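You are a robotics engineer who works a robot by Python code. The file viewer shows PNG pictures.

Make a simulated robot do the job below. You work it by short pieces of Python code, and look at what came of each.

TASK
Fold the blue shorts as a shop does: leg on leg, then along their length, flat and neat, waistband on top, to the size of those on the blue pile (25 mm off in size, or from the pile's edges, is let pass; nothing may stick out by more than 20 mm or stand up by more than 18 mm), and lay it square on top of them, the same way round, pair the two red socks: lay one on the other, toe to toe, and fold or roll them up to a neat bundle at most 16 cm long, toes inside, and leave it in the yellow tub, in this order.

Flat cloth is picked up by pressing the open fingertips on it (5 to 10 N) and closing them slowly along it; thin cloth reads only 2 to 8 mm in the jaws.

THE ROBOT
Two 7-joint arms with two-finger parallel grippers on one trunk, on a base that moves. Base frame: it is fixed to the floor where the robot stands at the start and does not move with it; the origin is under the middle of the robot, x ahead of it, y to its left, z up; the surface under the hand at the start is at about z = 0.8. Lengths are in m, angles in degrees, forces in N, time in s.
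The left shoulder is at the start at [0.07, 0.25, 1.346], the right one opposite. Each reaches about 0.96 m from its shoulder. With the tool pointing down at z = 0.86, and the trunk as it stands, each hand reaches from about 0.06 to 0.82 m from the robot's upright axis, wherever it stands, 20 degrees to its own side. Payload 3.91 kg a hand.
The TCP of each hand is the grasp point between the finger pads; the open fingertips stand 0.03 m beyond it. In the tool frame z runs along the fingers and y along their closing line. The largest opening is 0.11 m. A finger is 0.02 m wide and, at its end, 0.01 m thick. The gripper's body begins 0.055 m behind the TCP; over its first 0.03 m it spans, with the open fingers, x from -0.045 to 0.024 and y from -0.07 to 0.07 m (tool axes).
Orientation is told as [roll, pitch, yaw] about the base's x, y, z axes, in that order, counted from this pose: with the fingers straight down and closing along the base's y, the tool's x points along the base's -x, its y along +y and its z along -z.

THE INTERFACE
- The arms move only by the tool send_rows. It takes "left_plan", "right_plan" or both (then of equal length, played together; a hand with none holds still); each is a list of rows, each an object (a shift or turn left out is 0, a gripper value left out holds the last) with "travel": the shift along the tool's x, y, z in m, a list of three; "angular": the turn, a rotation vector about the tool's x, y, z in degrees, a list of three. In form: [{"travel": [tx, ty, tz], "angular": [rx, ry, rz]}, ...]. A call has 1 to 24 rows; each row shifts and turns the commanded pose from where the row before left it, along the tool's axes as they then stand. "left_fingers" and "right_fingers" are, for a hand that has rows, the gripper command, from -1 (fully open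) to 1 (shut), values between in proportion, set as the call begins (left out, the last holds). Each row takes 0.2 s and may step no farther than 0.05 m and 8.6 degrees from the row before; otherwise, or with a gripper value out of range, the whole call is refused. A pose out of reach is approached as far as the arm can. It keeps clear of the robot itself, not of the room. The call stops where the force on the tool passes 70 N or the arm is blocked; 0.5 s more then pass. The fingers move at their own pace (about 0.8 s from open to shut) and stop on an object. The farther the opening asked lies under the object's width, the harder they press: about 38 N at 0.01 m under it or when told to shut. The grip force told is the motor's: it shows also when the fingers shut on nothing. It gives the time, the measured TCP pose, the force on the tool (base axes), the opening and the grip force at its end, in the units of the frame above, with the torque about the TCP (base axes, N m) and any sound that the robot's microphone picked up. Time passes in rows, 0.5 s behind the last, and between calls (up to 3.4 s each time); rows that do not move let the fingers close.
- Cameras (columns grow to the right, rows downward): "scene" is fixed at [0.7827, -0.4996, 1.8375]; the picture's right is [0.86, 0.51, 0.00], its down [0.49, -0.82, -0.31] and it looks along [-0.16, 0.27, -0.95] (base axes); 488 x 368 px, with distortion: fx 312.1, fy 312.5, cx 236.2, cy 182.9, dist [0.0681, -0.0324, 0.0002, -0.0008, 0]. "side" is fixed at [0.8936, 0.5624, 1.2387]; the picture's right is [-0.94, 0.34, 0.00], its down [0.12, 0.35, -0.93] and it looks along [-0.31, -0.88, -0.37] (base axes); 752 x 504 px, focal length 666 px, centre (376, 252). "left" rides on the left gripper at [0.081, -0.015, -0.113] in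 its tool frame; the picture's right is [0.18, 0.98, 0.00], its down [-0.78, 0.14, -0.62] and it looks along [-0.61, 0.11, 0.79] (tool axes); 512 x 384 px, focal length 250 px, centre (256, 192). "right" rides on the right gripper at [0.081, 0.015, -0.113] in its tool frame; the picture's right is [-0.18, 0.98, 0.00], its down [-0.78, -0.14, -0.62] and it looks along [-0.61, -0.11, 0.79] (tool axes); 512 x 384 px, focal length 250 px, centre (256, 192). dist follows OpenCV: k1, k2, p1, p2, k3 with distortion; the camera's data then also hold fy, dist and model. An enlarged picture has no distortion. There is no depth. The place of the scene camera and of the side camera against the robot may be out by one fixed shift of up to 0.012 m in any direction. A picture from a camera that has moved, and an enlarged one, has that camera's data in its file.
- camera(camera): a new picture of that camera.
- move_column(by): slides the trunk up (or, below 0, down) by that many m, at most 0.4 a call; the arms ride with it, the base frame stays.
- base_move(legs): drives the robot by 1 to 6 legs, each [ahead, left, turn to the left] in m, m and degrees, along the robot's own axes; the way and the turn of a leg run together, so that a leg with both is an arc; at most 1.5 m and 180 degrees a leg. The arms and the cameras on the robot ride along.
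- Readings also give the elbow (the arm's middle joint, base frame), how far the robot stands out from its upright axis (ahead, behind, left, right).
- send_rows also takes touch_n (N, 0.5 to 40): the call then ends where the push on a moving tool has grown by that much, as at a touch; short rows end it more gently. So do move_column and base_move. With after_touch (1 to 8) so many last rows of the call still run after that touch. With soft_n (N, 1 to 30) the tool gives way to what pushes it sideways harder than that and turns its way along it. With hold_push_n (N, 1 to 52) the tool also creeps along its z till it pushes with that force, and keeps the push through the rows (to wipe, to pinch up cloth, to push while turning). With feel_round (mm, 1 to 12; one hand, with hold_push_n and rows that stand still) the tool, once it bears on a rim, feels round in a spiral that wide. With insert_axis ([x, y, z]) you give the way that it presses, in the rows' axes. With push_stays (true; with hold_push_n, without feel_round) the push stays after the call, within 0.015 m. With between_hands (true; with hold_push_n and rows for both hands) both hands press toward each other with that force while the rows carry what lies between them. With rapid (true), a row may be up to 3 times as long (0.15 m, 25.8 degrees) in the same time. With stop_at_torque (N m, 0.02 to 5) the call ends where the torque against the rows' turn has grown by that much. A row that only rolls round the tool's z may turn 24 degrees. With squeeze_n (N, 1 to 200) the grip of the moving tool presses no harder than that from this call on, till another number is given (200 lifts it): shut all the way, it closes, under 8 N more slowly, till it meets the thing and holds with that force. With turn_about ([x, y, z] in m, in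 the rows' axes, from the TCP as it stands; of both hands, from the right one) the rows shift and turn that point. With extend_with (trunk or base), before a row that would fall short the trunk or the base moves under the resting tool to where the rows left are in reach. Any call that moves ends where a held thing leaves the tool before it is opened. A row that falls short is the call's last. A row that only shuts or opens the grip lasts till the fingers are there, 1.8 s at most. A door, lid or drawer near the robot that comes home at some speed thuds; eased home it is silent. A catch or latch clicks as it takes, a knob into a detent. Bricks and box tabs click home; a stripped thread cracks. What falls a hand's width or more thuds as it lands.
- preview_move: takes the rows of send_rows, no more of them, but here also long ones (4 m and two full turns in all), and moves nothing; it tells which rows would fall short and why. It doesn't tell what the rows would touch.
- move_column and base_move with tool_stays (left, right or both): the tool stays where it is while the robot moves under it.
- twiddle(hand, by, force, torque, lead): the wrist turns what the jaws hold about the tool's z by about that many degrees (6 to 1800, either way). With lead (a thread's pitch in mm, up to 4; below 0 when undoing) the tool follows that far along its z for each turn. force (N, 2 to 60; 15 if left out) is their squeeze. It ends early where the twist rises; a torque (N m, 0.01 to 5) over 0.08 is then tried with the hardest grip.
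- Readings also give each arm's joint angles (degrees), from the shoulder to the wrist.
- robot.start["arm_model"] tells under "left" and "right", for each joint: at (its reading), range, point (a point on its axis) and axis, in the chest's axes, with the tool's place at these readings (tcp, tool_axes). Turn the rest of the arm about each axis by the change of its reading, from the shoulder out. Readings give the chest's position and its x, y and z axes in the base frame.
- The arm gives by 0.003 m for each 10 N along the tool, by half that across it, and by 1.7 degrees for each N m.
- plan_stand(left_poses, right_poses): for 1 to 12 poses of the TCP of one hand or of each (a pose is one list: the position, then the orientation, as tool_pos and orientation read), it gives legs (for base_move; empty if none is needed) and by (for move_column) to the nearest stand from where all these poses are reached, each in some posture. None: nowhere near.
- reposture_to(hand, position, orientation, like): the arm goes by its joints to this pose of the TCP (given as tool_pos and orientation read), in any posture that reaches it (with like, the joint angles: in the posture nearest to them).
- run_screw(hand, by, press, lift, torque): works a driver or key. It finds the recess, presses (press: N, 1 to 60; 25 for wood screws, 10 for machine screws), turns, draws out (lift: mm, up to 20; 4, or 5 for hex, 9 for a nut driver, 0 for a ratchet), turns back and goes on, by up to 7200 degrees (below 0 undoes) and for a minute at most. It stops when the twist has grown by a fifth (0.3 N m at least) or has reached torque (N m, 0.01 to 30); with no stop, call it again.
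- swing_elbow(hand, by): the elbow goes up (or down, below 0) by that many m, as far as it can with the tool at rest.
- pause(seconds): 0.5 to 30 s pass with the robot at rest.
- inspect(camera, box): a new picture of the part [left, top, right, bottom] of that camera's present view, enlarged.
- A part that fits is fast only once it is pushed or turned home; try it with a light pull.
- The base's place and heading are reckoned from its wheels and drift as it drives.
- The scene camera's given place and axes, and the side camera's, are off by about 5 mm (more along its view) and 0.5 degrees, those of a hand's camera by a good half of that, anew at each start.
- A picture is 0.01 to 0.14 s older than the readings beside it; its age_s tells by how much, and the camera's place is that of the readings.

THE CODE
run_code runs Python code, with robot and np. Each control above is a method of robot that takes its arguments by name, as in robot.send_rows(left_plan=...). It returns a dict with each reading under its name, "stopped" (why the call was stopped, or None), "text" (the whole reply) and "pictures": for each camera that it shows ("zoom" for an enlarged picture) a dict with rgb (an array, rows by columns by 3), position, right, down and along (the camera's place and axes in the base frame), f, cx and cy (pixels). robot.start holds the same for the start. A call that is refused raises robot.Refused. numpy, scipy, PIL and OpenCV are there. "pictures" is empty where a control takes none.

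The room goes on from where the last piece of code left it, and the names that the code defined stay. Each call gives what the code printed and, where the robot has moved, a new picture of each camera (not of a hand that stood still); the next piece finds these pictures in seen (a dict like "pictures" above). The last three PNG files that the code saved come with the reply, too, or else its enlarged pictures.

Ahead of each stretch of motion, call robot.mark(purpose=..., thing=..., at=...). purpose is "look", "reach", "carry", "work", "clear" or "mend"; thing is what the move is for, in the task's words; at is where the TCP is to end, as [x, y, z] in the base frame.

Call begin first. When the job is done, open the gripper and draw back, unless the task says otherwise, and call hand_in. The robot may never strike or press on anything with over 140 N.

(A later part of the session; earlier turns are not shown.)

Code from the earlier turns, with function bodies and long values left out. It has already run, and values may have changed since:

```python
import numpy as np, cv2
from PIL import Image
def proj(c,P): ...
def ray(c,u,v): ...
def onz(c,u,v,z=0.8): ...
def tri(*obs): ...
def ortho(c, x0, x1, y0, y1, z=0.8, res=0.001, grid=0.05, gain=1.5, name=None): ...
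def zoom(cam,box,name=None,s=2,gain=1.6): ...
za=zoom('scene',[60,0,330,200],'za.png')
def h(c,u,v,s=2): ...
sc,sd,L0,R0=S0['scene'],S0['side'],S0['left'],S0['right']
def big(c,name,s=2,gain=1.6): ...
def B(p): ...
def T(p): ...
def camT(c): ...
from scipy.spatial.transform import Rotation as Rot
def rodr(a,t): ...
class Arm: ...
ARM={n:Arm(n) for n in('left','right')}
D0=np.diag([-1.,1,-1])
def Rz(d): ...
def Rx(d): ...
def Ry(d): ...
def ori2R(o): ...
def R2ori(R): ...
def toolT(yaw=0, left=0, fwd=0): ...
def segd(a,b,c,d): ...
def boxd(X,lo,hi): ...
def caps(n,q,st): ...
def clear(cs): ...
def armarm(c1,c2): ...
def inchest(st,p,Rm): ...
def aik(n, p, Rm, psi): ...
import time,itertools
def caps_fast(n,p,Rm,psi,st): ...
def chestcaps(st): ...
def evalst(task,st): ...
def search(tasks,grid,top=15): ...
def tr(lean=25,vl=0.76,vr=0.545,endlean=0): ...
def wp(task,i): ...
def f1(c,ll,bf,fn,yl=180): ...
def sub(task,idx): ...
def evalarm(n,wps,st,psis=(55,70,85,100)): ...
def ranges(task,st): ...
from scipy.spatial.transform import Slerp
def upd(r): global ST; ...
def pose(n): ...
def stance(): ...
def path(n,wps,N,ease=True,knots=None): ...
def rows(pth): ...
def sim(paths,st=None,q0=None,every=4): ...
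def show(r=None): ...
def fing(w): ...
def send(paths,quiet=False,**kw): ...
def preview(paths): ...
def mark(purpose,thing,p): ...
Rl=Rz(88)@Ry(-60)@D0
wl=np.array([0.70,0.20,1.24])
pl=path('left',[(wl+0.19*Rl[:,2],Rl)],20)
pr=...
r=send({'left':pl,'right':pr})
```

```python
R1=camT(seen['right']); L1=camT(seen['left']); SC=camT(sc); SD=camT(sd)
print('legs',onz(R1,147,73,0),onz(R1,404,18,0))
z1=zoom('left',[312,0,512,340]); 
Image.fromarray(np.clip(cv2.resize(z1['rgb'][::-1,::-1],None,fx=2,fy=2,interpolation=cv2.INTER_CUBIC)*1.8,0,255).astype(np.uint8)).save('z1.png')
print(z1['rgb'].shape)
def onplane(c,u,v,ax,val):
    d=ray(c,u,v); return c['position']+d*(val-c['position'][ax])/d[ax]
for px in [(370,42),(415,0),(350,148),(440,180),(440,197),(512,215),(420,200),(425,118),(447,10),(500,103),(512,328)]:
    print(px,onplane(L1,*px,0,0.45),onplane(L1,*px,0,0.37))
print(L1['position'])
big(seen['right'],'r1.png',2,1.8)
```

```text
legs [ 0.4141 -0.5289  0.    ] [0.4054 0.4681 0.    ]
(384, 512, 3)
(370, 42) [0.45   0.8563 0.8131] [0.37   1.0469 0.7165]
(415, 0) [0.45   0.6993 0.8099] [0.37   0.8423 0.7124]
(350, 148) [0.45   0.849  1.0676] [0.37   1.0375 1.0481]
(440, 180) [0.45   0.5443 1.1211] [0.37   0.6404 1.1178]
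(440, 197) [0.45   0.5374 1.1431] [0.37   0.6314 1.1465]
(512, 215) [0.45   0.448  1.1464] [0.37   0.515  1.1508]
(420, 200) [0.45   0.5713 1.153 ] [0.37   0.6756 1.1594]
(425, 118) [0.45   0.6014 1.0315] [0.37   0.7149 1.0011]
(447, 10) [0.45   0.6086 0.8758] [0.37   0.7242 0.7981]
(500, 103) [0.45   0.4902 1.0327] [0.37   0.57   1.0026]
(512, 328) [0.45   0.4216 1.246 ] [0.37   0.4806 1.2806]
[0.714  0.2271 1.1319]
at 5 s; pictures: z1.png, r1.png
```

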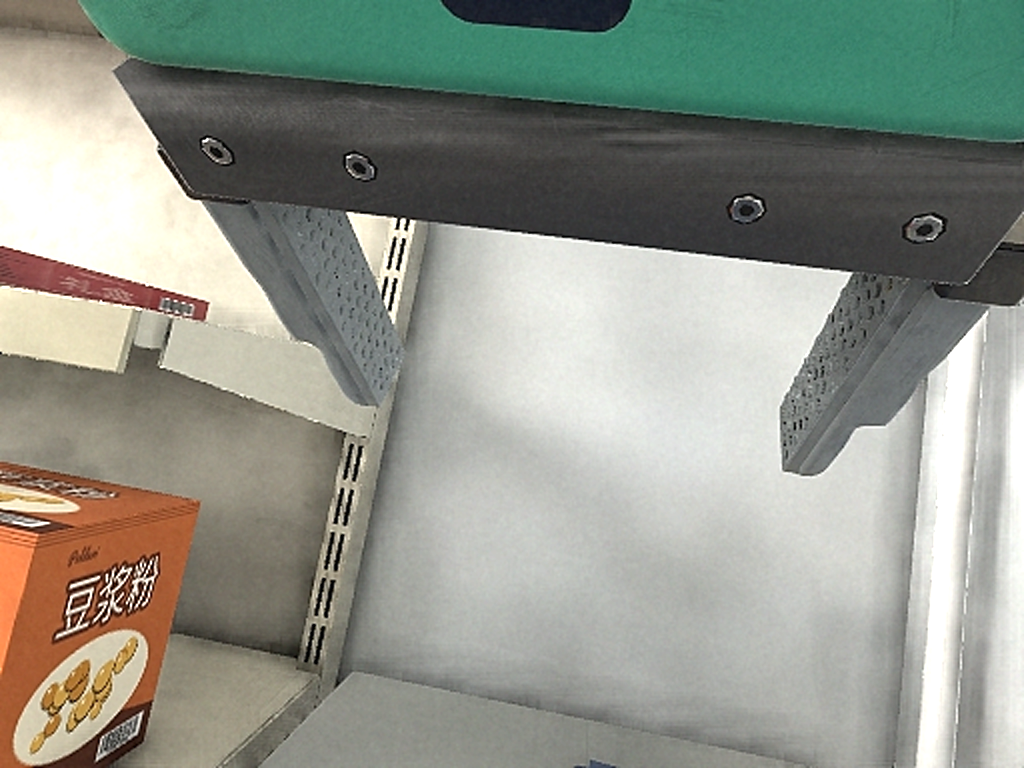

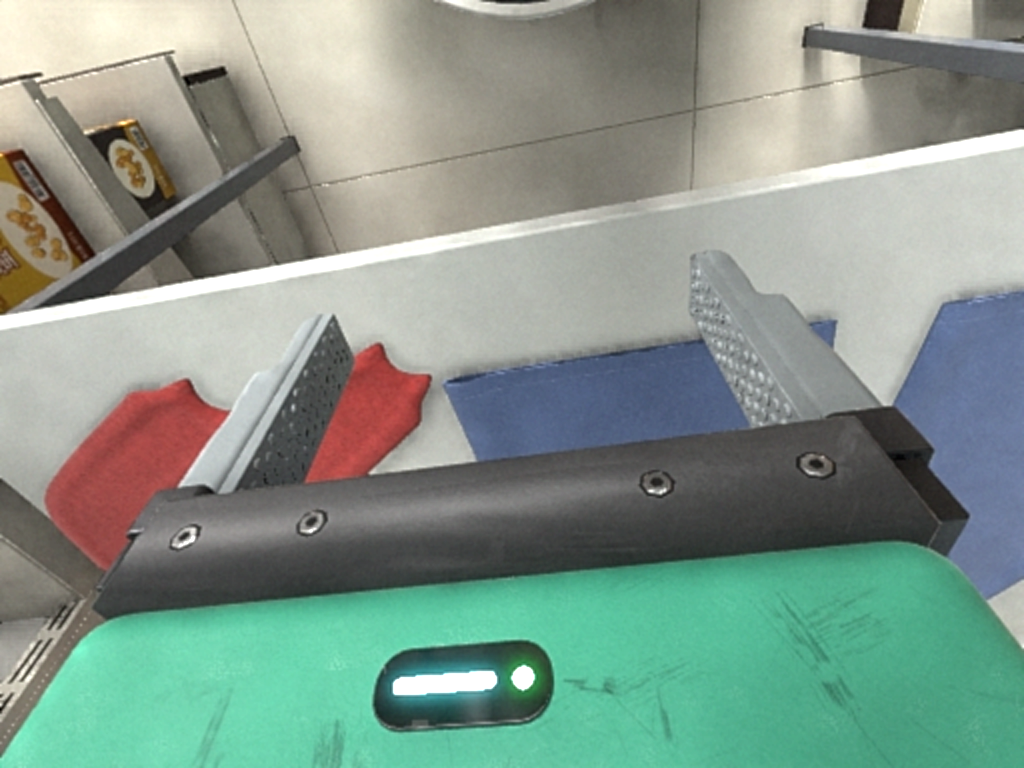

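```python
OB={'B0':([-1,0.525,0],[0.45,1,0.825]),'box':([-1,0.57,0.8],[0.375,1,1.01]),'B1':([-1,0.525,1.10],[0.455,1,1.185]),'goods':([-1,0.55,0.8],[0.29,1,2]),'B2':([-1,0.525,1.44],[0.455,1,2]),
    'Rshelf':([0.23,-1.5,0],[0.78,-0.585,2]),'wall':([1.07,-2,0],[2,2,2]),'sign':([1.0,0.35,0.8],[1.06,0.5,0.92])}
LO=np.array([v[0] for v in OB.values()]);HI=np.array([v[1] for v in OB.values()]);NM=list(OB)
def clr(cs):
    t=np.linspace(0,1,13)[:,None]
    X=np.concatenate([a+t*(b-a) for a,b,r in cs]); r=np.repeat([c[2] for c in cs],13)
    d=np.linalg.norm(np.maximum(0,np.maximum(LO[None]-X[:,None],X[:,None]-HI[None])),axis=-1)-r[:,None]
    i=np.unravel_index(d.argmin(),d.shape); return d[i],NM[i[1]]
def clear(cs):
    d,_=clr(cs); return {'Lshelf':d,'Rshelf':d}
def baseok(st): return min(np.hypot(st[0]-0.405,st[1]-0.468),np.hypot(st[0]-0.414,st[1]+0.529))>0.335 and -0.26<st[1]<0.205 and st[0]<0.37
def armscore(n,p,Rm,st):
    pc,Rc=inchest(st,p,Rm); o=[]
    for psi in (55,70,85,100,115):
        s=[q for q in aik(n,pc,Rc,psi) if q[5]>0]
        if s:
            q=s[0]; lim=ARM[n].lim.copy(); lim[3,0]=np.radians(25)
            mg=np.degrees(min((q-lim[:,0]).min(),(lim[:,1]-q).min()))
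            if mg>0:
                c=caps(n,q,st); o.append((psi,mg,min(clr(c)[0],armarm(c[1:],chestcaps(st))+.03),c,q))
    if not o: return None
    b=max(o,key=lambda a:min(a[1],25)-abs(a[0]-85)*0.05)
    near=[a[2] for a in o if abs(a[0]-b[0])<=15]
    return b[0],b[1],min(near),b[3],b[4]
def stscore(task,st):
    if not baseok(st): return None
    mg=99;cl=9;aa=9;ps=[]
    for i in range(len(task['left'])):
        a=armscore('left',*task['left'][i],st)
        if a is None: return None
        b=armscore('right',*task['right'][i],st)
        if b is None: return None
        mg=min(mg,a[1],b[1]);cl=min(cl,a[2],b[2]);aa=min(aa,armarm(a[3],b[3]));ps+=[a[0],b[0]]
    return min(mg*0.005,cl,aa-0.01),mg,cl,aa,ps
def search(tasks,grid,top=10):
    res=[]
    for nm,task in tasks:
        for st in itertools.product(*grid):
            r=stscore(task,st)
            if r: res.append((round(float(r[0]),3),nm,st,np.round(r[1:4],3).tolist(),r[4]))
    res.sort(reverse=True)
    for r in res[:top]: print(r)
    return res
t=time.time()
def endp(ll,bf,fn): return [([0.925,0.385,0.84],toolT(0,ll,-bf))],[([0.505,0.505,0.84],toolT(0,ll,fn))]
tl=[];trr=[]
for bf in (10,30):
    for fn in (0,25):
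        a,b=endp(15,bf,fn); tl.append((('Lfar',bf,fn),{'left':a,'right':b})); trr.append((('Rfar',bf,fn),{'left':b,'right':a}))
search(tl,((0.15,0.2,0.26,0.32,0.36),(0.05,0.1,0.135,0.17,0.2),(10,17,24,31,38),(1.2,1.28,1.36)))
search(trr,((0.2,0.26,0.32),(-0.2,-0.13,-0.06,0.0,0.06),(20,30,40,50,60),(1.12,1.2,1.28,1.36)))
print(time.time()-t)
```

```text
(0.007, ('Lfar', 10, 0), (0.36, 0.1, 38, 1.36), [2.16, 0.007, 0.019], [85, 55])
(-0.014, ('Lfar', 10, 25), (0.32, 0.135, 31, 1.36), [6.675, -0.014, 0.003], [85, 70])
(-0.014, ('Lfar', 10, 0), (0.36, 0.135, 38, 1.36), [7.432, -0.014, 0.026], [85, 55])
(-0.014, ('Lfar', 10, 0), (0.32, 0.135, 31, 1.36), [3.55, -0.014, 0.031], [85, 55])
(-0.017, ('Lfar', 10, 25), (0.36, 0.135, 38, 1.36), [7.875, -0.014, -0.007], [85, 70])
(-0.022, ('Lfar', 10, 25), (0.36, 0.1, 38, 1.36), [3.332, 0.007, -0.012], [85, 70])
(-0.022, ('Lfar', 10, 0), (0.36, 0.1, 38, 1.28), [3.649, -0.022, -0.005], [85, 70])
(-0.024, ('Lfar', 10, 25), (0.36, 0.135, 31, 1.36), [6.164, -0.024, 0.024], [85, 55])
(-0.025, ('Lfar', 30, 0), (0.32, 0.1, 38, 1.36), [4.746, -0.025, -0.004], [100, 70])
(-0.025, ('Lfar', 10, 25), (0.36, 0.1, 38, 1.28), [10.703, -0.022, -0.015], [85, 70])
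(0.021, ('Rfar', 30, 25), (0.32, -0.2, 60, 1.12), [6.043, 0.021, 0.163], [115, 85])
(0.003, ('Rfar', 30, 0), (0.32, -0.13, 60, 1.28), [16.691, 0.003, 0.237], [55, 85])
(0.003, ('Rfar', 10, 0), (0.32, -0.13, 60, 1.28), [4.131, 0.003, 0.257], [55, 85])
(0.002, ('Rfar', 30, 25), (0.26, -0.13, 60, 1.12), [14.875, 0.002, 0.163], [115, 115])
(0.002, ('Rfar', 10, 25), (0.26, -0.13, 60, 1.12), [10.635, 0.002, 0.196], [115, 85])
(0.001, ('Rfar', 30, 0), (0.32, -0.13, 50, 1.2), [7.801, 0.001, 0.237], [55, 85])
(-0.002, ('Rfar', 30, 25), (0.26, -0.13, 60, 1.2), [13.995, -0.002, 0.163], [100, 85])
(-0.002, ('Rfar', 30, 0), (0.32, -0.06, 50, 1.28), [4.645, -0.002, 0.237], [55, 85])
(-0.002, ('Rfar', 10, 25), (0.26, -0.13, 60, 1.2), [0.194, -0.002, 0.196], [100, 85])
(-0.002, ('Rfar', 10, 0), (0.32, -0.06, 50, 1.28), [4.645, -0.002, 0.257], [55, 85])
15.97770881652832
at 5 s; pictures: none, as the robot has not moved
```

```python
t=time.time()
for un,c,ll in ((0.505,0.177,0),(0.55,0.177,10),(0.505,0.11,15),(0.54,0.11,15)):
    print('un,c,ll',un,c,ll)
    tl=[];trr=[]
    for bf,fn in ((10,0),(10,30),(30,30)):
        a=[([0.925,c+0.205,0.84],toolT(0,20,-bf))];b=[([un,c+0.32,0.84],toolT(0,ll,fn))]
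        tl.append((('Lfar',bf,fn),{'left':a,'right':b})); trr.append((('Rfar',bf,fn),{'left':b,'right':a}))
    search(tl,((0.15,0.2,0.26,0.33),(0.05,0.1,0.135,0.2),(0,10,20,30),(1.26,1.36)),4)
    search(trr,((0.2,0.26,0.33),(-0.2,-0.12,-0.04),(25,35,45,55),(1.15,1.25,1.35)),4)
print(time.time()-t)
```

```text
un,c,ll 0.505 0.177 0
(-0.019, ('Lfar', 30, 30), (0.26, 0.05, 30, 1.36), [2.484, 0.037, -0.009], [115, 70])
(-0.023, ('Lfar', 10, 30), (0.33, 0.135, 30, 1.36), [5.209, -0.023, 0.022], [85, 70])
(-0.023, ('Lfar', 10, 30), (0.33, 0.05, 30, 1.26), [5.076, -0.01, -0.013], [85, 70])
(-0.023, ('Lfar', 10, 0), (0.33, 0.135, 30, 1.36), [5.209, -0.023, 0.05], [85, 55])
(0.013, ('Rfar', 30, 30), (0.26, -0.04, 55, 1.35), [2.531, 0.029, 0.128], [55, 85])
(0.012, ('Rfar', 10, 0), (0.33, -0.12, 55, 1.15), [2.319, 0.031, 0.248], [55, 85])
(0.01, ('Rfar', 30, 30), (0.33, -0.12, 55, 1.25), [1.987, 0.039, 0.128], [70, 85])
(-0.055, ('Rfar', 30, 30), (0.33, -0.04, 45, 1.35), [2.923, -0.055, 0.128], [115, 85])
un,c,ll 0.55 0.177 10
(-0.023, ('Lfar', 10, 30), (0.33, 0.135, 30, 1.36), [5.209, -0.023, -0.004], [85, 70])
(-0.023, ('Lfar', 10, 0), (0.33, 0.135, 30, 1.36), [5.209, -0.023, 0.024], [85, 55])
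(-0.035, ('Lfar', 10, 30), (0.33, 0.1, 30, 1.26), [10.764, -0.035, -0.023], [85, 70])
(-0.035, ('Lfar', 10, 0), (0.33, 0.1, 30, 1.26), [4.923, -0.035, -0.013], [85, 70])
(0.02, ('Rfar', 10, 0), (0.33, -0.12, 55, 1.15), [3.9, 0.035, 0.208], [55, 85])
(0.017, ('Rfar', 30, 30), (0.26, -0.12, 55, 1.15), [11.13, 0.017, 0.095], [115, 85])
(0.013, ('Rfar', 30, 30), (0.2, -0.04, 55, 1.25), [2.632, 0.013, 0.095], [85, 85])
(0.012, ('Rfar', 30, 30), (0.33, -0.04, 45, 1.35), [2.307, 0.013, 0.095], [55, 85])
un,c,ll 0.505 0.11 15
(0.015, ('Lfar', 10, 0), (0.33, 0.1, 30, 1.36), [7.903, 0.015, 0.047], [85, 55])
(0.012, ('Lfar', 10, 0), (0.26, 0.1, 20, 1.36), [2.421, 0.029, 0.04], [85, 55])
(0.01, ('Lfar', 10, 30), (0.26, 0.135, 20, 1.36), [6.504, 0.01, 0.023], [85, 70])
(0.01, ('Lfar', 10, 0), (0.26, 0.135, 20, 1.36), [6.504, 0.01, 0.048], [85, 55])
(0.042, ('Rfar', 30, 30), (0.33, -0.2, 55, 1.15), [9.28, 0.042, 0.141], [115, 100])
(0.042, ('Rfar', 30, 30), (0.2, -0.12, 55, 1.25), [10.488, 0.042, 0.141], [115, 85])
(0.037, ('Rfar', 30, 30), (0.2, -0.04, 55, 1.35), [7.678, 0.037, 0.141], [55, 85])
(0.031, ('Rfar', 30, 30), (0.33, -0.12, 55, 1.35), [7.431, 0.031, 0.141], [70, 85])
un,c,ll 0.54 0.11 15
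(0.015, ('Lfar', 10, 0), (0.33, 0.1, 30, 1.36), [9.02, 0.015, 0.033], [85, 55])
(0.015, ('Lfar', 10, 0), (0.26, 0.1, 20, 1.36), [3.042, 0.029, 0.028], [85, 55])
(0.012, ('Lfar', 10, 0), (0.33, 0.05, 30, 1.36), [2.418, 0.039, 0.022], [85, 55])
(0.01, ('Lfar', 10, 0), (0.26, 0.135, 20, 1.36), [6.504, 0.01, 0.035], [85, 55])
(0.054, ('Rfar', 30, 30), (0.33, -0.2, 55, 1.15), [10.977, 0.054, 0.11], [115, 100])
(0.047, ('Rfar', 30, 30), (0.2, -0.12, 55, 1.15), [9.499, 0.054, 0.11], [115, 100])
(0.04, ('Rfar', 30, 30), (0.33, -0.12, 55, 1.35), [9.294, 0.04, 0.11], [70, 85])
(0.039, ('Rfar', 10, 30), (0.33, -0.12, 55, 1.35), [8.655, 0.039, 0.147], [70, 85])
18.379783630371094
at 5 s; pictures: none, as the robot has not moved
```

```python
def caps(n,q,st):
    x,Rc,P,A=ARM[n].fk(q); Rs=Rz(st[2]); o=np.array([st[0],st[1],st[3]])
    w=lambda p:Rs@p+o
    cam=x+Rc@np.array([0.081,-0.015 if n=='left' else 0.015,-0.113]); m=P[3]+0.4*(P[5]-P[3])
    return [(w(P[1]),w(P[3]),0.065),(w(P[3]),w(m),0.058),(w(m),w(P[5]),0.048),(w(P[5]),w(x-0.09*Rc[:,2]),0.048),(w(x-0.075*Rc[:,2]-0.045*Rc[:,1]),w(x-0.075*Rc[:,2]+0.045*Rc[:,1]),0.035),(w(cam),w(cam),0.03)]
def armscore(n,p,Rm,st):
    pc,Rc=inchest(st,p,Rm); o=[]
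    for psi in (55,70,85,100,115):
        s=[q for q in aik(n,pc,Rc,psi) if q[5]>0]
        if s:
            q=s[0]; lim=ARM[n].lim.copy(); lim[3,0]=np.radians(15)
            mg=np.degrees(min((q-lim[:,0]).min(),(lim[:,1]-q).min()))
            if mg>0:
                c=caps(n,q,st); o.append((psi,mg,min(clr(c)[0],armarm(c[1:],chestcaps(st))+.03),c,q))
    if not o: return None
    b=max(o,key=lambda a:min(a[1],20)-abs(a[0]-85)*0.1)
    near=[a[2] for a in o if abs(a[0]-b[0])<=15]
    return b[0],b[1],min(near),b[3],b[4]
t=time.time()
for un,ll in ((0.51,15),):
    trr=[]
    for bf,fn in ((10,20),(10,35),(25,20),(25,35),(10,48)):
        a=[([0.925,0.385,0.84],toolT(0,20,-bf))];b=[([un,0.50,0.84],toolT(0,ll,fn))]
        trr.append((('Rfar',bf,fn),{'left':b,'right':a}))
    search(trr,((0.22,0.28,0.33,0.36),(-0.2,-0.16,-0.12,-0.07,-0.02),(40,50,60,70),(1.1,1.17,1.24,1.31)),20)
print(time.time()-t)
```

```text
(0.045, ('Rfar', 25, 35), (0.33, -0.12, 70, 1.24), [8.928, 0.047, 0.15], [100, 100])
(0.045, ('Rfar', 25, 20), (0.33, -0.2, 70, 1.1), [10.758, 0.045, 0.193], [115, 115])
(0.043, ('Rfar', 25, 35), (0.36, -0.16, 70, 1.17), [8.655, 0.052, 0.15], [115, 115])
(0.042, ('Rfar', 10, 35), (0.36, -0.16, 70, 1.17), [8.655, 0.042, 0.164], [115, 100])
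(0.042, ('Rfar', 10, 35), (0.33, -0.12, 70, 1.24), [8.928, 0.042, 0.164], [100, 85])
(0.042, ('Rfar', 10, 20), (0.33, -0.2, 70, 1.1), [10.758, 0.042, 0.21], [115, 115])
(0.04, ('Rfar', 25, 20), (0.28, -0.16, 70, 1.1), [8.862, 0.04, 0.193], [100, 115])
(0.04, ('Rfar', 10, 48), (0.36, -0.12, 60, 1.31), [9.494, 0.04, 0.127], [115, 85])
(0.04, ('Rfar', 10, 20), (0.28, -0.16, 70, 1.1), [8.862, 0.04, 0.21], [100, 115])
(0.036, ('Rfar', 25, 35), (0.28, -0.16, 60, 1.17), [7.145, 0.051, 0.15], [115, 85])
(0.034, ('Rfar', 25, 35), (0.33, -0.16, 60, 1.24), [9.662, 0.034, 0.15], [115, 85])
(0.033, ('Rfar', 25, 35), (0.33, -0.12, 70, 1.17), [9.085, 0.033, 0.15], [115, 115])
(0.033, ('Rfar', 10, 35), (0.33, -0.12, 70, 1.17), [9.085, 0.033, 0.164], [115, 100])
(0.029, ('Rfar', 25, 35), (0.36, -0.12, 70, 1.24), [14.408, 0.029, 0.15], [115, 100])
(0.029, ('Rfar', 10, 35), (0.36, -0.12, 70, 1.24), [14.408, 0.029, 0.164], [115, 100])
(0.027, ('Rfar', 25, 20), (0.36, -0.16, 70, 1.31), [5.425, 0.03, 0.193], [85, 85])
(0.027, ('Rfar', 25, 20), (0.33, -0.16, 70, 1.24), [11.882, 0.027, 0.193], [85, 85])
(0.027, ('Rfar', 10, 48), (0.36, -0.07, 70, 1.31), [5.379, 0.042, 0.127], [100, 85])
(0.027, ('Rfar', 10, 20), (0.36, -0.16, 70, 1.31), [5.425, 0.03, 0.21], [85, 85])
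(0.027, ('Rfar', 10, 20), (0.33, -0.16, 70, 1.24), [11.882, 0.027, 0.21], [85, 85])
7.093294382095337
at 5 s; pictures: none, as the robot has not moved
```

```python
zq=zoom('scene',[30,0,230,190],'zq.png',gain=1.8)
for px in [(140,102),(85,160),(190,75),(215,30)]:
    print(px,[ (z,np.round(onz(za,px[0]/2,px[1]/2,z)[:2],3).tolist()) for z in (0.8,0.9,1.0,1.1,1.2)])
print('col edges')
for px in [(0,125),(195,430),(130,105),(305,470),(205,40),(362,398),(175,75),(345,420)]:
    print(px,[ (y,np.round(onplane(za,px[0]/2,px[1]/2,1,y)[[0,2]],3).tolist()) for y in (-0.085,0.085)])
print('rim',onz(R1,258,7,0.25),onz(R1,258,7,0.1))
```

```text
(140, 102) [(0.8, [-0.226, 0.093]), (0.9, [-0.129, 0.036]), (1.0, [-0.032, -0.021]), (1.1, [0.066, -0.078]), (1.2, [0.163, -0.135])]
(85, 160) [(0.8, [-0.228, -0.003]), (0.9, [-0.13, -0.051]), (1.0, [-0.033, -0.099]), (1.1, [0.065, -0.146]), (1.2, [0.162, -0.194])]
(190, 75) [(0.8, [-0.201, 0.154]), (0.9, [-0.106, 0.091]), (1.0, [-0.011, 0.028]), (1.1, [0.083, -0.035]), (1.2, [0.178, -0.098])]
(215, 30) [(0.8, [-0.217, 0.222]), (0.9, [-0.121, 0.153]), (1.0, [-0.024, 0.083]), (1.1, [0.072, 0.013]), (1.2, [0.168, -0.056])]
col edges
(0, 125) [(-0.085, [-0.177, 0.952]), (0.085, [-0.57, 0.589])]
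(195, 430) [(-0.085, [-0.221, 0.338]), (0.085, [-0.632, -0.276])]
(130, 105) [(-0.085, [0.061, 1.101]), (0.085, [-0.235, 0.798])]
(305, 470) [(-0.085, [0.013, 0.438]), (0.085, [-0.302, -0.136])]
(205, 40) [(-0.085, [0.193, 1.226]), (0.085, [-0.049, 0.976])]
(362, 398) [(-0.085, [0.201, 0.776]), (0.085, [-0.038, 0.341])]
(175, 75) [(-0.085, [0.14, 1.17]), (0.085, [-0.123, 0.896])]
(345, 420) [(-0.085, [0.154, 0.691]), (0.085, [-0.104, 0.221])]
rim [ 0.2747 -0.0498  0.25  ] [ 0.2783 -0.0487  0.1   ]
at 5 s; pictures: zq.png
```

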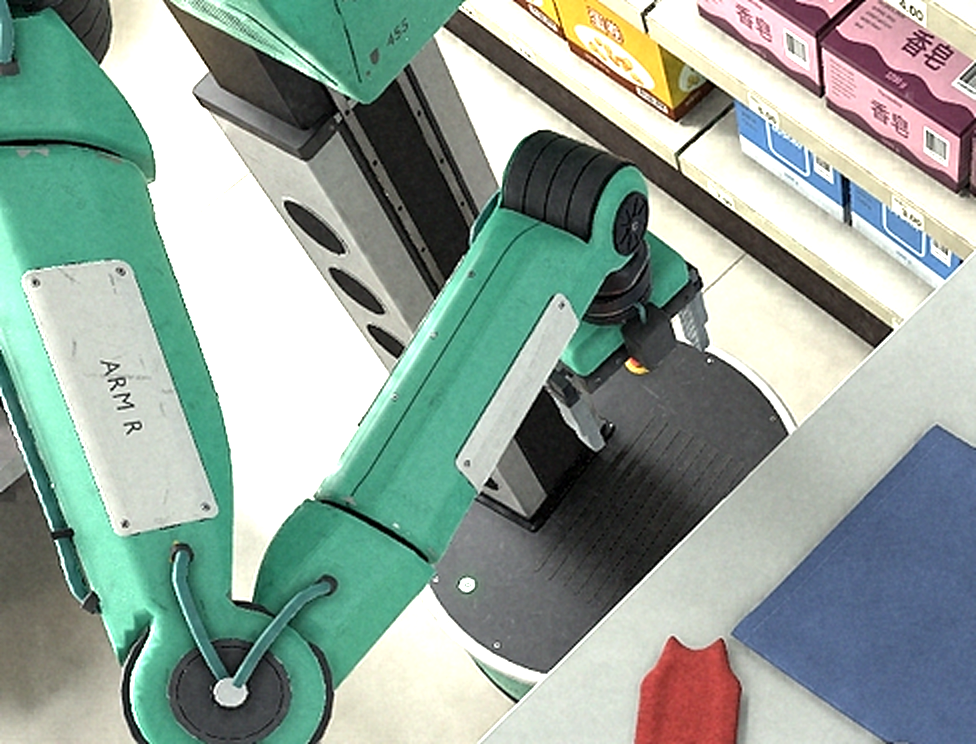

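```python
def baseok(st):
    hh=np.radians(st[2])
    return min(np.hypot(st[0]-0.405,st[1]-0.468),np.hypot(st[0]-0.414,st[1]+0.529))>0.33 and -0.26<st[1]<0.205 and st[0]-0.03*np.cos(hh)+0.08*abs(np.sin(hh))<0.345
def chestcaps(st):
    Rs=Rz(st[2]); o=np.array([st[0],st[1],st[3]]); w=lambda p:Rs@np.array(p)+o
    return [(w([0.0,-.08,-.02]),w([0.0,.08,-.02]),0.13),(w([0,0,-.05]),w([0,0,-.16]),0.11),(w([-.12,0,0]),w([-.12,0,-1]),0.1)]
def F1(bf,fn):
    Lw=[([0.50,-0.13,0.825],toolT(180,0,fn)),([0.50,-0.02,1.02],toolT(180,0,fn)),([0.50,0.17,1.07],toolT(180,5,fn)),([0.50,0.38,0.99],toolT(180,10,fn)),([0.50,0.50,0.84],toolT(180,15,fn))]
    Rw=[([0.925,-0.01,0.825],toolT(0,0,-bf)),([0.925,0.06,0.96],toolT(0,0,-bf)),([0.925,0.17,0.985],toolT(0,5,-bf)),([0.925,0.30,0.94],toolT(0,12,-bf)),([0.925,0.385,0.84],toolT(0,20,-bf))]
    return {'left':Lw,'right':Rw}
t=time.time()
for zc_ in (1.15,1.22,1.29):
    print('chest',zc_)
    search([((bf,fn),sub(F1(bf,fn),[0,1,2])) for bf,fn in((20,25),)],((0.14,0.2,0.26),(-0.22,-0.16,-0.1),(15,25,35,45),(zc_,)),4)
    search([((bf,fn),sub(F1(bf,fn),[2,3,4])) for bf,fn in((20,25),(25,35),(30,20))],((0.24,0.28),(-0.16,-0.12,-0.08,-0.04),(50,57,64,71),(zc_,)),6)
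print(time.time()-t)
```

```text
chest 1.15
(0.095, (20, 25), (0.2, -0.22, 35, 1.15), [19.014, 0.095, 0.143], [85, 85, 100, 85, 115, 85])
(0.082, (20, 25), (0.26, -0.22, 35, 1.15), [19.414, 0.082, 0.143], [85, 85, 100, 85, 115, 85])
(0.071, (20, 25), (0.26, -0.22, 45, 1.15), [14.236, 0.104, 0.143], [85, 85, 100, 85, 115, 100])
(0.057, (20, 25), (0.26, -0.22, 25, 1.15), [11.339, 0.067, 0.143], [85, 85, 100, 85, 115, 85])
(0.032, (30, 20), (0.24, -0.16, 64, 1.15), [8.582, 0.032, 0.137], [115, 100, 115, 100, 85, 85])
(0.026, (30, 20), (0.24, -0.12, 71, 1.15), [5.125, 0.032, 0.137], [100, 115, 115, 100, 85, 100])
(0.026, (25, 35), (0.28, -0.12, 64, 1.15), [6.07, 0.026, 0.124], [115, 100, 115, 115, 115, 100])
(0.026, (20, 25), (0.28, -0.16, 64, 1.15), [13.998, 0.026, 0.143], [115, 100, 115, 100, 115, 100])
(0.02, (25, 35), (0.28, -0.16, 64, 1.15), [4.065, 0.061, 0.124], [115, 100, 115, 100, 115, 100])
(0.019, (20, 25), (0.24, -0.08, 71, 1.15), [7.779, 0.019, 0.133], [100, 100, 115, 100, 100, 100])
chest 1.22
(0.098, (20, 25), (0.2, -0.22, 35, 1.22), [19.643, 0.1, 0.143], [85, 85, 100, 85, 115, 85])
(0.083, (20, 25), (0.26, -0.22, 35, 1.22), [22.606, 0.083, 0.143], [85, 85, 100, 85, 115, 85])
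(0.07, (20, 25), (0.26, -0.22, 45, 1.22), [13.974, 0.11, 0.143], [85, 85, 100, 85, 115, 85])
(0.062, (20, 25), (0.2, -0.22, 45, 1.22), [12.325, 0.127, 0.143], [70, 85, 100, 85, 115, 85])
(0.034, (25, 35), (0.28, -0.12, 64, 1.22), [10.924, 0.034, 0.124], [115, 100, 115, 100, 115, 85])
(0.033, (20, 25), (0.28, -0.16, 64, 1.22), [6.736, 0.033, 0.143], [115, 100, 115, 100, 85, 85])
(0.029, (25, 35), (0.24, -0.08, 64, 1.22), [9.115, 0.029, 0.124], [115, 100, 115, 100, 115, 85])
(0.026, (20, 25), (0.24, -0.12, 64, 1.22), [8.531, 0.026, 0.143], [115, 100, 115, 100, 85, 85])
(0.015, (20, 25), (0.24, -0.08, 71, 1.22), [2.989, 0.028, 0.143], [100, 85, 115, 100, 85, 85])
(0.014, (30, 20), (0.28, -0.16, 64, 1.22), [16.908, 0.014, 0.137], [115, 100, 115, 100, 100, 85])
chest 1.29
(0.085, (20, 25), (0.26, -0.22, 45, 1.29), [16.976, 0.108, 0.143], [70, 85, 100, 85, 115, 85])
(0.083, (20, 25), (0.2, -0.22, 35, 1.29), [18.529, 0.083, 0.14], [85, 85, 100, 85, 100, 85])
(0.066, (20, 25), (0.26, -0.22, 35, 1.29), [20.38, 0.066, 0.143], [85, 85, 100, 85, 100, 85])
(0.06, (20, 25), (0.2, -0.22, 45, 1.29), [11.934, 0.126, 0.143], [70, 85, 100, 85, 115, 85])
(0.018, (25, 35), (0.28, -0.08, 64, 1.29), [12.527, 0.018, 0.124], [100, 85, 115, 100, 100, 85])
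(0.016, (25, 35), (0.24, -0.04, 64, 1.29), [6.585, 0.016, 0.124], [100, 85, 115, 85, 85, 85])
(0.016, (20, 25), (0.28, -0.12, 64, 1.29), [12.332, 0.016, 0.143], [100, 85, 115, 85, 85, 85])
(0.012, (20, 25), (0.24, -0.04, 71, 1.29), [2.528, 0.012, 0.143], [85, 85, 100, 85, 85, 85])
(0.011, (25, 35), (0.24, -0.08, 57, 1.29), [9.83, 0.011, 0.124], [100, 85, 115, 85, 115, 85])
(0.01, (20, 25), (0.24, -0.08, 64, 1.29), [10.435, 0.01, 0.143], [100, 85, 115, 85, 85, 85])
11.652801990509033
at 5 s; pictures: none, as the robot has not moved
```

```python
def toolU(yaw,right=0,fwd=0): return Ry(fwd)@Rx(right)@Rz(yaw)@D0   # closing along u, leaning to the right
def TR(lr,f0,f1,vl=0.75,vr=0.54,yl=90,yr=-90):
    return {k:[([0.66,v,1.13],toolU(yw,lr,f0)),([0.80,v,0.99],toolU(yw,lr,(f0+f1)/2)),([0.94,v,0.86],toolU(yw,lr,f1))] for k,v,yw in(('left',vl,yl),('right',vr,yr))}
t=time.time()
search([((lr,f0,f1,vl),TR(lr,f0,f1,vl)) for lr,f0,f1,vl in((45,30,0,0.75),(45,30,-15,0.75),(30,30,0,0.75),(45,30,0,0.72))],((0.28,0.335),(-0.1,-0.05,0,0.05,0.1),(10,17,24,31),(1.22,1.28,1.34)),14)
print(time.time()-t)
```

```text
(-0.021, (45, 30, 0, 0.75), (0.335, 0.1, 24, 1.28), [6.589, -0.021, 0.021], [115, 85, 115, 85, 85, 85])
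(-0.021, (45, 30, 0, 0.72), (0.335, 0.1, 24, 1.28), [4.632, -0.021, -0.008], [115, 85, 115, 85, 100, 85])
(-0.021, (45, 30, 0, 0.72), (0.335, 0.05, 24, 1.28), [3.034, -0.021, -0.008], [115, 85, 115, 85, 85, 85])
(-0.033, (45, 30, 0, 0.72), (0.335, 0.1, 17, 1.28), [4.377, -0.033, -0.008], [115, 85, 115, 85, 100, 85])
(-0.034, (45, 30, 0, 0.75), (0.335, 0.1, 17, 1.28), [6.347, -0.034, 0.021], [115, 85, 115, 85, 100, 85])
(-0.038, (45, 30, 0, 0.72), (0.335, 0.1, 24, 1.22), [2.112, -0.038, -0.008], [115, 85, 115, 85, 100, 85])
(-0.04, (45, 30, 0, 0.75), (0.335, 0.1, 24, 1.22), [4.175, -0.04, 0.021], [115, 85, 115, 85, 100, 85])
(-0.04, (45, 30, -15, 0.75), (0.335, 0.1, 24, 1.34), [9.047, -0.04, 0.021], [115, 85, 100, 85, 100, 85])
(-0.041, (45, 30, 0, 0.72), (0.335, 0.05, 24, 1.22), [5.629, -0.041, -0.008], [115, 85, 115, 85, 100, 85])
(-0.041, (45, 30, -15, 0.75), (0.335, 0.1, 17, 1.34), [2.884, -0.041, 0.021], [115, 85, 100, 85, 115, 85])
(-0.042, (45, 30, 0, 0.75), (0.335, 0.05, 24, 1.22), [7.914, -0.042, 0.021], [115, 85, 115, 85, 85, 85])
(-0.043, (45, 30, 0, 0.72), (0.335, 0.1, 17, 1.22), [1.978, -0.043, -0.008], [115, 85, 115, 85, 100, 85])
(-0.043, (30, 30, 0, 0.75), (0.335, 0.1, 24, 1.22), [6.484, -0.043, 0.028], [115, 85, 115, 85, 85, 85])
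(-0.045, (45, 30, 0, 0.75), (0.335, 0.1, 17, 1.22), [4.059, -0.045, 0.021], [115, 85, 115, 85, 100, 85])
7.774421215057373
at 5 s; pictures: none, as the robot has not moved
```

```python
OB={'B0':([-1,0.525,0],[0.45,1,0.825]),'box':([-1,0.57,0.8],[0.375,1,1.01]),'B1':([-1,0.525,1.10],[0.455,1,1.158]),'flat':([-1,0.56,1.10],[0.40,1,1.185]),'goods':([-1,0.565,0.8],[0.24,1,2]),'B2':([-1,0.525,1.44],[0.455,1,2]),
    'Rshelf':([0.23,-1.5,0],[0.78,-0.585,2]),'wall':([1.07,-2,0],[2,0.5,2]),'wall2':([1.01,0.5,0],[2,2,2]),'sign':([1.0,0.35,0.8],[1.06,0.5,0.92])}
LO=np.array([v[0] for v in OB.values()]);HI=np.array([v[1] for v in OB.values()]);NM=list(OB)
def caps(n,q,st):
    x,Rc,P,A=ARM[n].fk(q); Rs=Rz(st[2]); o=np.array([st[0],st[1],st[3]])
    w=lambda p:Rs@p+o
    cam=x+Rc@np.array([0.081,-0.015 if n=='left' else 0.015,-0.113]); m=P[3]+0.4*(P[5]-P[3])
    return [(w(P[1]),w(P[3]),0.06),(w(P[3]),w(m),0.055),(w(m),w(P[5]),0.046),(w(P[5]),w(x-0.09*Rc[:,2]),0.046),(w(x-0.075*Rc[:,2]-0.045*Rc[:,1]),w(x-0.075*Rc[:,2]+0.045*Rc[:,1]),0.035),(w(cam),w(cam),0.03)]
def one(n,p,Rm,st,psi):
    pc,Rc=inchest(st,p,Rm)
    s=[q for q in aik(n,pc,Rc,psi) if q[5]>0]
    if not s: return None
    q=s[0]; lim=ARM[n].lim.copy(); lim[3,0]=np.radians(12)
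    mg=np.degrees(min((q-lim[:,0]).min(),(lim[:,1]-q).min())); c=caps(n,q,st)
    return mg,clr(c),c,q
def trtask(x,vl,vr=0.54):
    st=tuple(x[:4]); lrl,lrr,f0,f1,g0,g1=x[4:10]
    W=[(0.66,1.12,0),(0.76,1.03,.35),(0.86,0.93,.7),(0.935,0.86,1)]
    return st,{'left':[([u,vl,z],toolU(90,lrl,f0+(f1-f0)*s)) for u,z,s in W],'right':[([u,vr,z],toolU(-90,lrr,g0+(g1-g0)*s)) for u,z,s in W]}
def score(st,task,psl,psr=85,verbose=False):
    if not baseok(st): return -1
    sc_=9
    for i in range(len(task['left'])):
        a=one('left',*task['left'][i],st,psl); b=one('right',*task['right'][i],st,psr)
        if a is None or b is None: return -0.5+0.05*i
        aa=armarm(a[2],b[2]); sc_=min(sc_,a[0]*0.006,b[0]*0.006,a[1][0],b[1][0],aa+0.01)
        if verbose: print(i,'L',np.round(np.degrees(a[3])),a[1],np.round(a[2][0][1],2),'R',np.round(np.degrees(b[3])),b[1],'aa %.3f'%aa)
    return sc_
rng=np.random.default_rng(0)
def opt(f,x0,lo,hi,n=1200):
    x=np.array(x0,float);b=f(x);lo=np.array(lo,float);hi=np.array(hi,float)
    for k in range(n):
        y=np.clip(x+(hi-lo)*rng.normal(size=len(x))*rng.choice([0.15,0.05,0.02])*(rng.random(len(x))<0.5),lo,hi); s=f(y)
        if s>=b: x,b=y,s
    return x,b
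t=time.time()
for vl in (0.75,0.71):
    x,b=opt(lambda x:score(*trtask(x,vl),x[10],x[11]),[0.335,0.1,24,1.28,45,45,30,0,30,0,110,85],[0.2,-0.15,0,1.1,0,0,0,-15,0,-15,70,60],[0.38,0.13,45,1.45,50,50,45,20,45,20,120,110])
    print(vl,b,np.round(x,3)); score(*trtask(x,vl),x[10],x[11],True)
print(time.time()-t)
```

```text
0.75 0.009549822018636356 [  0.348   0.13   14.429   1.267  33.278  22.625  21.621 -14.572  34.738
 -15.    109.178  84.883]
0 L [ 133.   67. -142.  115. -103.  105.  -72.] (np.float64(0.009930572004687443), 'B2') [0.39 0.78 1.37] R [ 87. -12. -87.  77. -65.  63.  14.] (np.float64(0.17808700469010394), 'B1') aa 0.016
1 L [ 107.   61. -124.  103. -113.   92.  -64.] (np.float64(0.04372929632804547), 'flat') [0.46 0.77 1.32] R [ 82. -11. -91.  69. -82.  64.   4.] (np.float64(0.1506600777437467), 'wall2') aa 0.011
2 L [  88.   51. -114.   86. -123.   77.  -56.] (np.float64(0.022092225123046982), 'flat') [0.53 0.75 1.25] R [ 75. -13. -95.  56. -99.  58.  -6.] (np.float64(0.06902292854224848), 'wall2') aa 0.006
3 L [  78.   42. -110.   70. -130.   63.  -51.] (np.float64(0.010994702762024883), 'wall2') [0.58 0.71 1.2 ] R [  70.  -18.  -98.   40. -112.   49.  -13.] (np.float64(0.009549822018636356), 'sign') aa 0.003
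0.71 0.00643262450239207 [  0.315   0.017  29.265   1.203  25.918  25.608  12.584 -14.467  12.369
 -13.738 120.     60.593]
0 L [ 127.   43. -135.   89.  -88.   89.  -87.] (np.float64(0.00643262450239207), 'B2') [0.34 0.62 1.37] R [  81.  -14.  -63.   68. -106.   85.   18.] (np.float64(0.14575263207311992), 'B1') aa -0.003
1 L [ 111.   36. -128.   76.  -93.   76.  -82.] (np.float64(0.04470067835706101), 'flat') [0.42 0.62 1.31] R [  76.  -10.  -67.   61. -115.   79.    5.] (np.float64(0.1657428046225438), 'wall2') aa -0.003
2 L [  96.   25. -123.   56.  -96.   63.  -81.] (np.float64(0.007286840254325619), 'B1') [0.5  0.58 1.23] R [  71.  -10.  -69.   47. -122.   68.   -9.] (np.float64(0.07635601157211594), 'wall2') aa -0.003
3 L [  83.   11. -121.   28.  -91.   52.  -89.] (np.float64(0.012267510248844676), 'wall2') [0.56 0.51 1.15] R [  71.  -17.  -69.   22. -124.   54.  -25.] (np.float64(0.006511566970002866), 'sign') aa -0.003
19.98981523513794
at 5 s; pictures: none, as the robot has not moved
```

```python
def f1task(x,c=0.16,ll=20):
    st=tuple(x[:4]); bf,fn=x[4:6]
    def tcp(u,v,z,R): return (np.array([u,v,z])-0.03*R[:,2],R)
    Lw=[tcp(0.495,-0.107,0.8,toolT(180,0,fn)),tcp(0.495,c-0.15,0.99,toolT(180,0,fn)),tcp(0.495,c,1.03,toolT(180,ll/3,fn)),tcp(0.495,c+0.255,0.815,toolT(180,ll,fn)),tcp(0.495,c+0.29,0.83,toolT(180,ll/2,fn))]
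    Rw=[tcp(0.93,0.01,0.8,toolT(0,0,-bf)),tcp(0.93,c-0.08,0.9,toolT(0,0,-bf)),tcp(0.93,c,0.93,toolT(0,ll/3,-bf)),tcp(0.93,c+0.14,0.815,toolT(0,ll,-bf)),tcp(0.93,c+0.175,0.83,toolT(0,ll/2,-bf))]
    return st,{'left':Lw,'right':Rw}
def score2(st,task,verbose=False):
    if not baseok(st): return -1
    sc_=9
    for i in range(len(task['left'])):
        a=armscore('left',*task['left'][i],st); b=armscore('right',*task['right'][i],st)
        if a is None or b is None:
            sc_=min(sc_,-0.1)-0.05; 
            if verbose: print(i,'none',a is None,b is None)
            continue
        aa=armarm(a[3],b[3]); sc_=min(sc_,a[1]*0.005,b[1]*0.005,a[2],b[2],aa-0.01)
        if verbose: print(i,'L',a[0],np.round(np.degrees(a[4])),round(a[2],3),np.round(a[3][0][1],2),'R',b[0],np.round(np.degrees(b[4])),round(b[2],3),'aa %.3f'%aa)
    return sc_
t=time.time()
for x0 in ([0.28,-0.2,52,1.2,30,20],[0.3,-0.14,40,1.22,30,30]):
    x,b=opt(lambda x:score2(*f1task(x)),x0,[0.15,-0.25,20,1.1,0,0],[0.35,0,75,1.35,32,32],450)
    print(b,np.round(x,3)); score2(*f1task(x),True)
print(time.time()-t)
```

```text
0.05360299462162743 [ 0.29  -0.223 54.17   1.119 25.99  27.717]
0 L 85 [  77.  -12. -101.  106.  -79.   97.   66.] 0.158 [0.43 0.22 1.03] R 85 [  64.   60.  -76.  113. -131.   94.  -74.] 0.081 aa 0.135
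1 L 115 [ 114.    1. -100.  109.  -49.   93.   46.] 0.167 [0.35 0.27 1.28] R 100 [ 100.   51. -106.  105. -111.   89.  -70.] 0.084 aa 0.133
2 L 115 [ 117.   15. -106.  100.  -49.  101.   22.] 0.138 [0.26 0.31 1.29] R 100 [  99.   37. -102.   88. -106.   96.  -77.] 0.104 aa 0.125
3 L 115 [  92.   16. -117.   55.  -65.  102.  -25.] 0.064 [0.27 0.35 1.12] R 85 [  80.    2.  -87.   28. -126.   97. -104.] 0.077 aa 0.137
4 L 115 [  94.   17. -117.   56.  -72.  100.  -22.] 0.054 [0.27 0.35 1.14] R 85 [  82.    2.  -87.   29. -124.   90. -100.] 0.077 aa 0.138
0.05383272262220002 [ 0.296 -0.206 54.599  1.241 32.    31.724]
0 L 70 [  56.  -12. -105.   94.  -96.  103.   60.] 0.2 [0.4  0.19 1.02] R 100 [  67.   56. -102.  108. -143.   81.  -59.] 0.076 aa 0.128
1 L 100 [  93.   -3. -102.  108.  -65.   96.   54.] 0.167 [0.39 0.3  1.26] R 85 [  65.   51.  -81.  107. -138.   95.  -70.] 0.078 aa 0.108
2 L 115 [ 107.   11. -113.  102.  -56.   94.   25.] 0.146 [0.3  0.34 1.35] R 100 [  87.   37. -104.   91. -121.   92.  -69.] 0.098 aa 0.099
3 L 115 [  80.   10. -118.   44.  -70.   99.  -28.] 0.069 [0.31 0.34 1.16] R 85 [  70.    1.  -89.   27. -134.   88.  -98.] 0.087 aa 0.126
4 L 115 [  82.   11. -118.   46.  -77.   96.  -23.] 0.059 [0.31 0.35 1.18] R 85 [  72.    2.  -89.   30. -133.   82.  -92.] 0.087 aa 0.126
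40.12400031089783
at 5 s; pictures: none, as the robot has not moved
```

```python
A0=(0.285,-0.205,54,1.19)
def tip(p,R): return (np.array(p,float)-0.03*R[:,2],R)
def carry(pR,sa,sb):
    p,R=inchest(sa,*pR); return Rz(sb[2])@p+np.array([sb[0],sb[1],sb[3]]),Rz(sb[2])@R
FN=28;BF=28
Lr=carry(tip([0.495,-0.095,0.87],toolT(180,0,FN)),A0,stance()); Rr=carry(tip([0.93,0.08,0.88],toolT(0,0,-BF)),A0,stance())
print(Lr[0],R2ori(Lr[1]),Rr[0],R2ori(Rr[1]))
p0,R0_=pose('left'); mid=Slerp([0,1],Rot.from_matrix([R0_,Lr[1]]))(0.5).as_matrix()
pl=path('left',[([0.53,0.17,1.08],mid),Lr],22); pr=path('right',[([0.50,-0.13,1.02],toolT(-18,-10,-10)),Rr],22,knots=[0,0.35,1])
q=sim({'left':pl,'right':pr},every=2); preview({'left':pl,'right':pr})
def legto(a,b):
    d=Rz(-(a[2]+b[2])/2)@np.array([b[0]-a[0],b[1]-a[1],0]); th=np.radians(b[2]-a[2]); k=1 if abs(th)<1e-4 else (th/2)/np.sin(th/2)
    return [float(d[0]*k),float(d[1]*k),float(b[2]-a[2])]
def drive_check(q,sts):
    for a,b in zip(sts[:-1],sts[1:]):
        for s in np.linspace(0,1,5):
            st=tuple(np.array(a)*(1-s)+np.array(b)*s)
            cl={n:caps(n,q[n],st) for n in q}
            print(np.round(st,2),baseok(st),[(n,np.round(cl[n][0][1],2),round(clr(cl[n])[0],3),clr(cl[n])[1]) for n in cl])
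s0=stance(); drive_check(q,[s0,(A0[0],A0[1],A0[2],s0[3]),A0])
```

```text
[ 0.2432 -0.077   1.0496] [  0.  -28.  135.8] [ 0.6568 -0.2351  1.0596] [ -0.  -28.  -44.2]
 0 | l e0.000 el[0.41 0.39 1.36] shelf 0.09 q[  94   12 -116   62 -123  107  -54] | r e0.000 el[ 0.42 -0.43  1.18] shelf 0.09 q[  57   41  -91  137 -123   92  -75] aa 0.34
 2 | l e0.000 el[0.41 0.39 1.35] shelf 0.10 q[  93   12 -114   65 -120  110  -48] | r e0.000 el[ 0.41 -0.45  1.19] shelf 0.07 q[  58   45  -89  136 -122   89  -77] aa 0.32
 4 | l e0.000 el[0.41 0.38 1.35] shelf 0.11 q[  92   11 -113   70 -112  114  -36] | r e0.000 el[ 0.4  -0.48  1.21] shelf 0.04 q[  60   50  -86  132 -121   84  -80] aa 0.26
 6 | l e0.000 el[0.41 0.37 1.36] shelf 0.12 q[  93    9 -114   76 -102  114  -22] | r e0.000 el[ 0.38 -0.5   1.22] shelf 0.02 q[  60   54  -83  129 -120   79  -82] aa 0.19
 8 | l e0.000 el[0.41 0.36 1.35] shelf 0.13 q[  92    7 -113   81  -94  114   -9] | r e0.000 el[ 0.37 -0.52  1.23] shelf 0.01 q[  61   57  -80  126 -120   75  -82] aa 0.14
10 | l e0.000 el[0.42 0.35 1.34] shelf 0.14 q[  90    6 -109   86  -89  114    4] | r e0.000 el[ 0.38 -0.52  1.24] shelf 0.01 q[  62   57  -80  122 -120   78  -81] aa 0.09
12 | l e0.000 el[0.42 0.34 1.32] shelf 0.16 q[  88    4 -107   91  -85  113   16] | r e0.000 el[ 0.38 -0.51  1.24] shelf 0.01 q[  64   56  -80  119 -121   81  -80] aa 0.06
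14 | l e0.000 el[0.42 0.32 1.31] shelf 0.18 q[  85    2 -105   95  -82  111   28] | r e0.000 el[ 0.39 -0.51  1.25] shelf 0.02 q[  66   55  -80  115 -123   84  -79] aa 0.03
16 | l e0.000 el[0.42 0.3  1.29] shelf 0.20 q[  83   -2 -103   98  -79  107   39] | r e0.000 el[ 0.39 -0.5   1.25] shelf 0.02 q[  67   54  -80  112 -125   87  -78] aa 0.03
18 | l e0.000 el[0.42 0.27 1.27] shelf 0.22 q[  80   -6 -102  101  -78  104   50] | r e0.000 el[ 0.4  -0.5   1.26] shelf 0.03 q[  68   53  -81  109 -127   90  -76] aa 0.08
20 | l e0.000 el[0.42 0.23 1.26] shelf 0.22 q[  78  -10 -101  104  -79  100   61] | r e0.000 el[ 0.4  -0.49  1.26] shelf 0.03 q[  69   53  -81  107 -129   93  -74] aa 0.14
22 | l e0.000 el[0.41 0.21 1.25] shelf 0.22 q[  76  -13 -101  105  -79   97   66] | r e0.000 el[ 0.41 -0.49  1.26] shelf 0.03 q[  70   52  -82  106 -130   94  -73] aa 0.12
left_plan max step 0.033 m 3.4 deg
right_plan max step 0.028 m 3.3 deg
every row is in reach
[0.01 0.   9.8  1.34] True [('left', array([0.41, 0.21, 1.25]), np.float64(0.222), 'B2'), ('right', array([ 0.41, -0.49,  1.26]), np.float64(0.033), 'Rshelf')]
[ 0.08 -0.05 20.85  1.34] True [('left', array([0.44, 0.24, 1.25]), np.float64(0.242), 'B1'), ('right', array([ 0.56, -0.46,  1.26]), np.float64(0.068), 'Rshelf')]
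[ 0.15 -0.1  31.9   1.34] True [('left', array([0.44, 0.25, 1.25]), np.float64(0.231), 'B1'), ('right', array([ 0.7 , -0.41,  1.26]), np.float64(0.118), 'Rshelf')]
[ 0.22 -0.15 42.95  1.34] True [('left', array([0.44, 0.25, 1.25]), np.float64(0.231), 'B1'), ('right', array([ 0.82, -0.35,  1.26]), np.float64(0.172), 'wall')]
[ 0.28 -0.2  54.    1.34] True [('left', array([0.43, 0.23, 1.25]), np.float64(0.246), 'B1'), ('right', array([ 0.91, -0.28,  1.26]), np.float64(0.095), 'wall')]
[ 0.28 -0.2  54.    1.34] True [('left', array([0.43, 0.23, 1.25]), np.float64(0.246), 'B1'), ('right', array([ 0.91, -0.28,  1.26]), np.float64(0.095), 'wall')]
[ 0.28 -0.2  54.    1.3 ] True [('left', array([0.43, 0.23, 1.21]), np.float64(0.237), 'B1'), ('right', array([ 0.91, -0.28,  1.22]), np.float64(0.095), 'wall')]
[ 0.28 -0.2  54.    1.27] True [('left', array([0.43, 0.23, 1.17]), np.float64(0.232), 'B1'), ('right', array([ 0.91, -0.28,  1.18]), np.float64(0.095), 'wall')]
[ 0.28 -0.2  54.    1.23] True [('left', array([0.43, 0.23, 1.14]), np.float64(0.232), 'B1'), ('right', array([ 0.91, -0.28,  1.14]), np.float64(0.095), 'wall')]
[ 0.28 -0.2  54.    1.19] True [('left', array([0.43, 0.23, 1.1 ]), np.float64(0.232), 'B1'), ('right', array([ 0.91, -0.28,  1.11]), np.float64(0.095), 'wall')]
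at 5 s; pictures: scene, side
```

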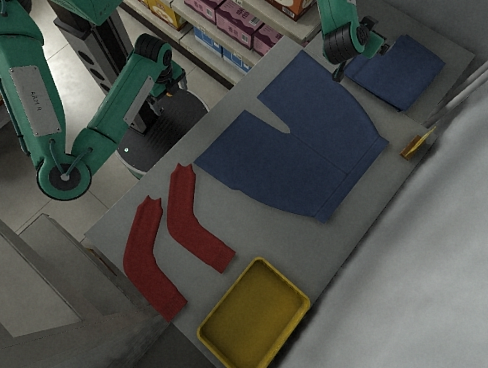

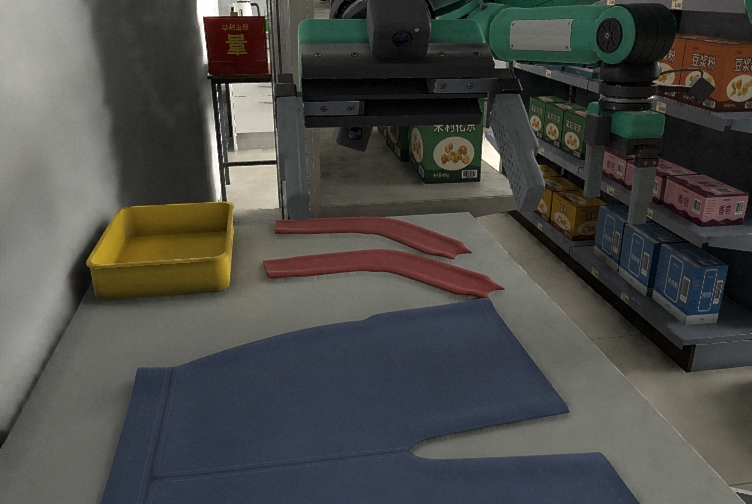

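```python
pl=path('left',[([0.50,0.20,1.08],mid),Lr],22)
pr=path('right',[([0.53,-0.11,1.02],toolT(-18,-8,-10)),Rr],15,knots=[0,0.5,1]); pr+= [pr[-1]]*7
q=sim({'left':pl,'right':pr},every=2)
```

```text
0 | l e0.000 el[0.41 0.39 1.36] shelf 0.09 q[  94   12 -116   62 -123  107  -54] | r e0.000 el[ 0.42 -0.43  1.18] shelf 0.09 q[  57   41  -91  137 -123   92  -75] aa 0.34
 2 | l e0.000 el[0.4  0.4  1.36] shelf 0.09 q[  93   13 -114   67 -120  111  -48] | r e0.000 el[ 0.42 -0.44  1.19] shelf 0.08 q[  59   43  -89  134 -122   90  -77] aa 0.31
 4 | l e0.000 el[0.4  0.4  1.36] shelf 0.09 q[  93   14 -114   75 -112  114  -34] | r e0.000 el[ 0.41 -0.46  1.21] shelf 0.06 q[  61   47  -85  129 -120   85  -80] aa 0.24
 6 | l e0.000 el[0.4  0.4  1.36] shelf 0.09 q[  94   13 -115   83 -102  114  -19] | r e0.000 el[ 0.4  -0.48  1.22] shelf 0.04 q[  62   50  -82  124 -119   81  -83] aa 0.17
 8 | l e0.000 el[0.4  0.4  1.35] shelf 0.09 q[  93   13 -113   89  -95  114   -6] | r e0.000 el[ 0.4  -0.49  1.23] shelf 0.04 q[  63   52  -80  119 -119   79  -82] aa 0.12
10 | l e0.000 el[0.41 0.39 1.34] shelf 0.11 q[  90   12 -110   94  -89  114    7] | r e0.000 el[ 0.41 -0.48  1.24] shelf 0.04 q[  66   51  -80  114 -123   85  -78] aa 0.11
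12 | l e0.000 el[0.41 0.38 1.32] shelf 0.13 q[  88   10 -107   99  -85  112   20] | r e0.000 el[ 0.41 -0.49  1.25] shelf 0.04 q[  68   51  -81  110 -126   90  -75] aa 0.08
14 | l e0.000 el[0.42 0.35 1.31] shelf 0.16 q[  85    6 -105  102  -82  110   31] | r e0.000 el[ 0.41 -0.49  1.26] shelf 0.03 q[  70   52  -82  106 -130   93  -73] aa 0.10
16 | l e0.000 el[0.42 0.32 1.29] shelf 0.18 q[  82    2 -103  105  -80  107   42] | r e0.000 el[ 0.41 -0.49  1.26] shelf 0.03 q[  70   52  -82  106 -130   94  -73] aa 0.11
18 | l e0.000 el[0.42 0.28 1.27] shelf 0.21 q[  80   -3 -102  106  -79  103   52] | r e0.000 el[ 0.41 -0.49  1.26] shelf 0.03 q[  70   52  -82  106 -130   94  -73] aa 0.12
20 | l e0.000 el[0.42 0.24 1.26] shelf 0.22 q[  77  -10 -101  105  -79  100   62] | r e0.000 el[ 0.41 -0.49  1.26] shelf 0.03 q[  70   52  -82  106 -130   94  -73] aa 0.15
22 | l e0.000 el[0.41 0.21 1.25] shelf 0.22 q[  76  -13 -101  105  -79   98   66] | r e0.000 el[ 0.41 -0.49  1.26] shelf 0.03 q[  70   52  -82  106 -130   94  -73] aa 0.12
at 5 s; pictures: none, as the robot has not moved
```

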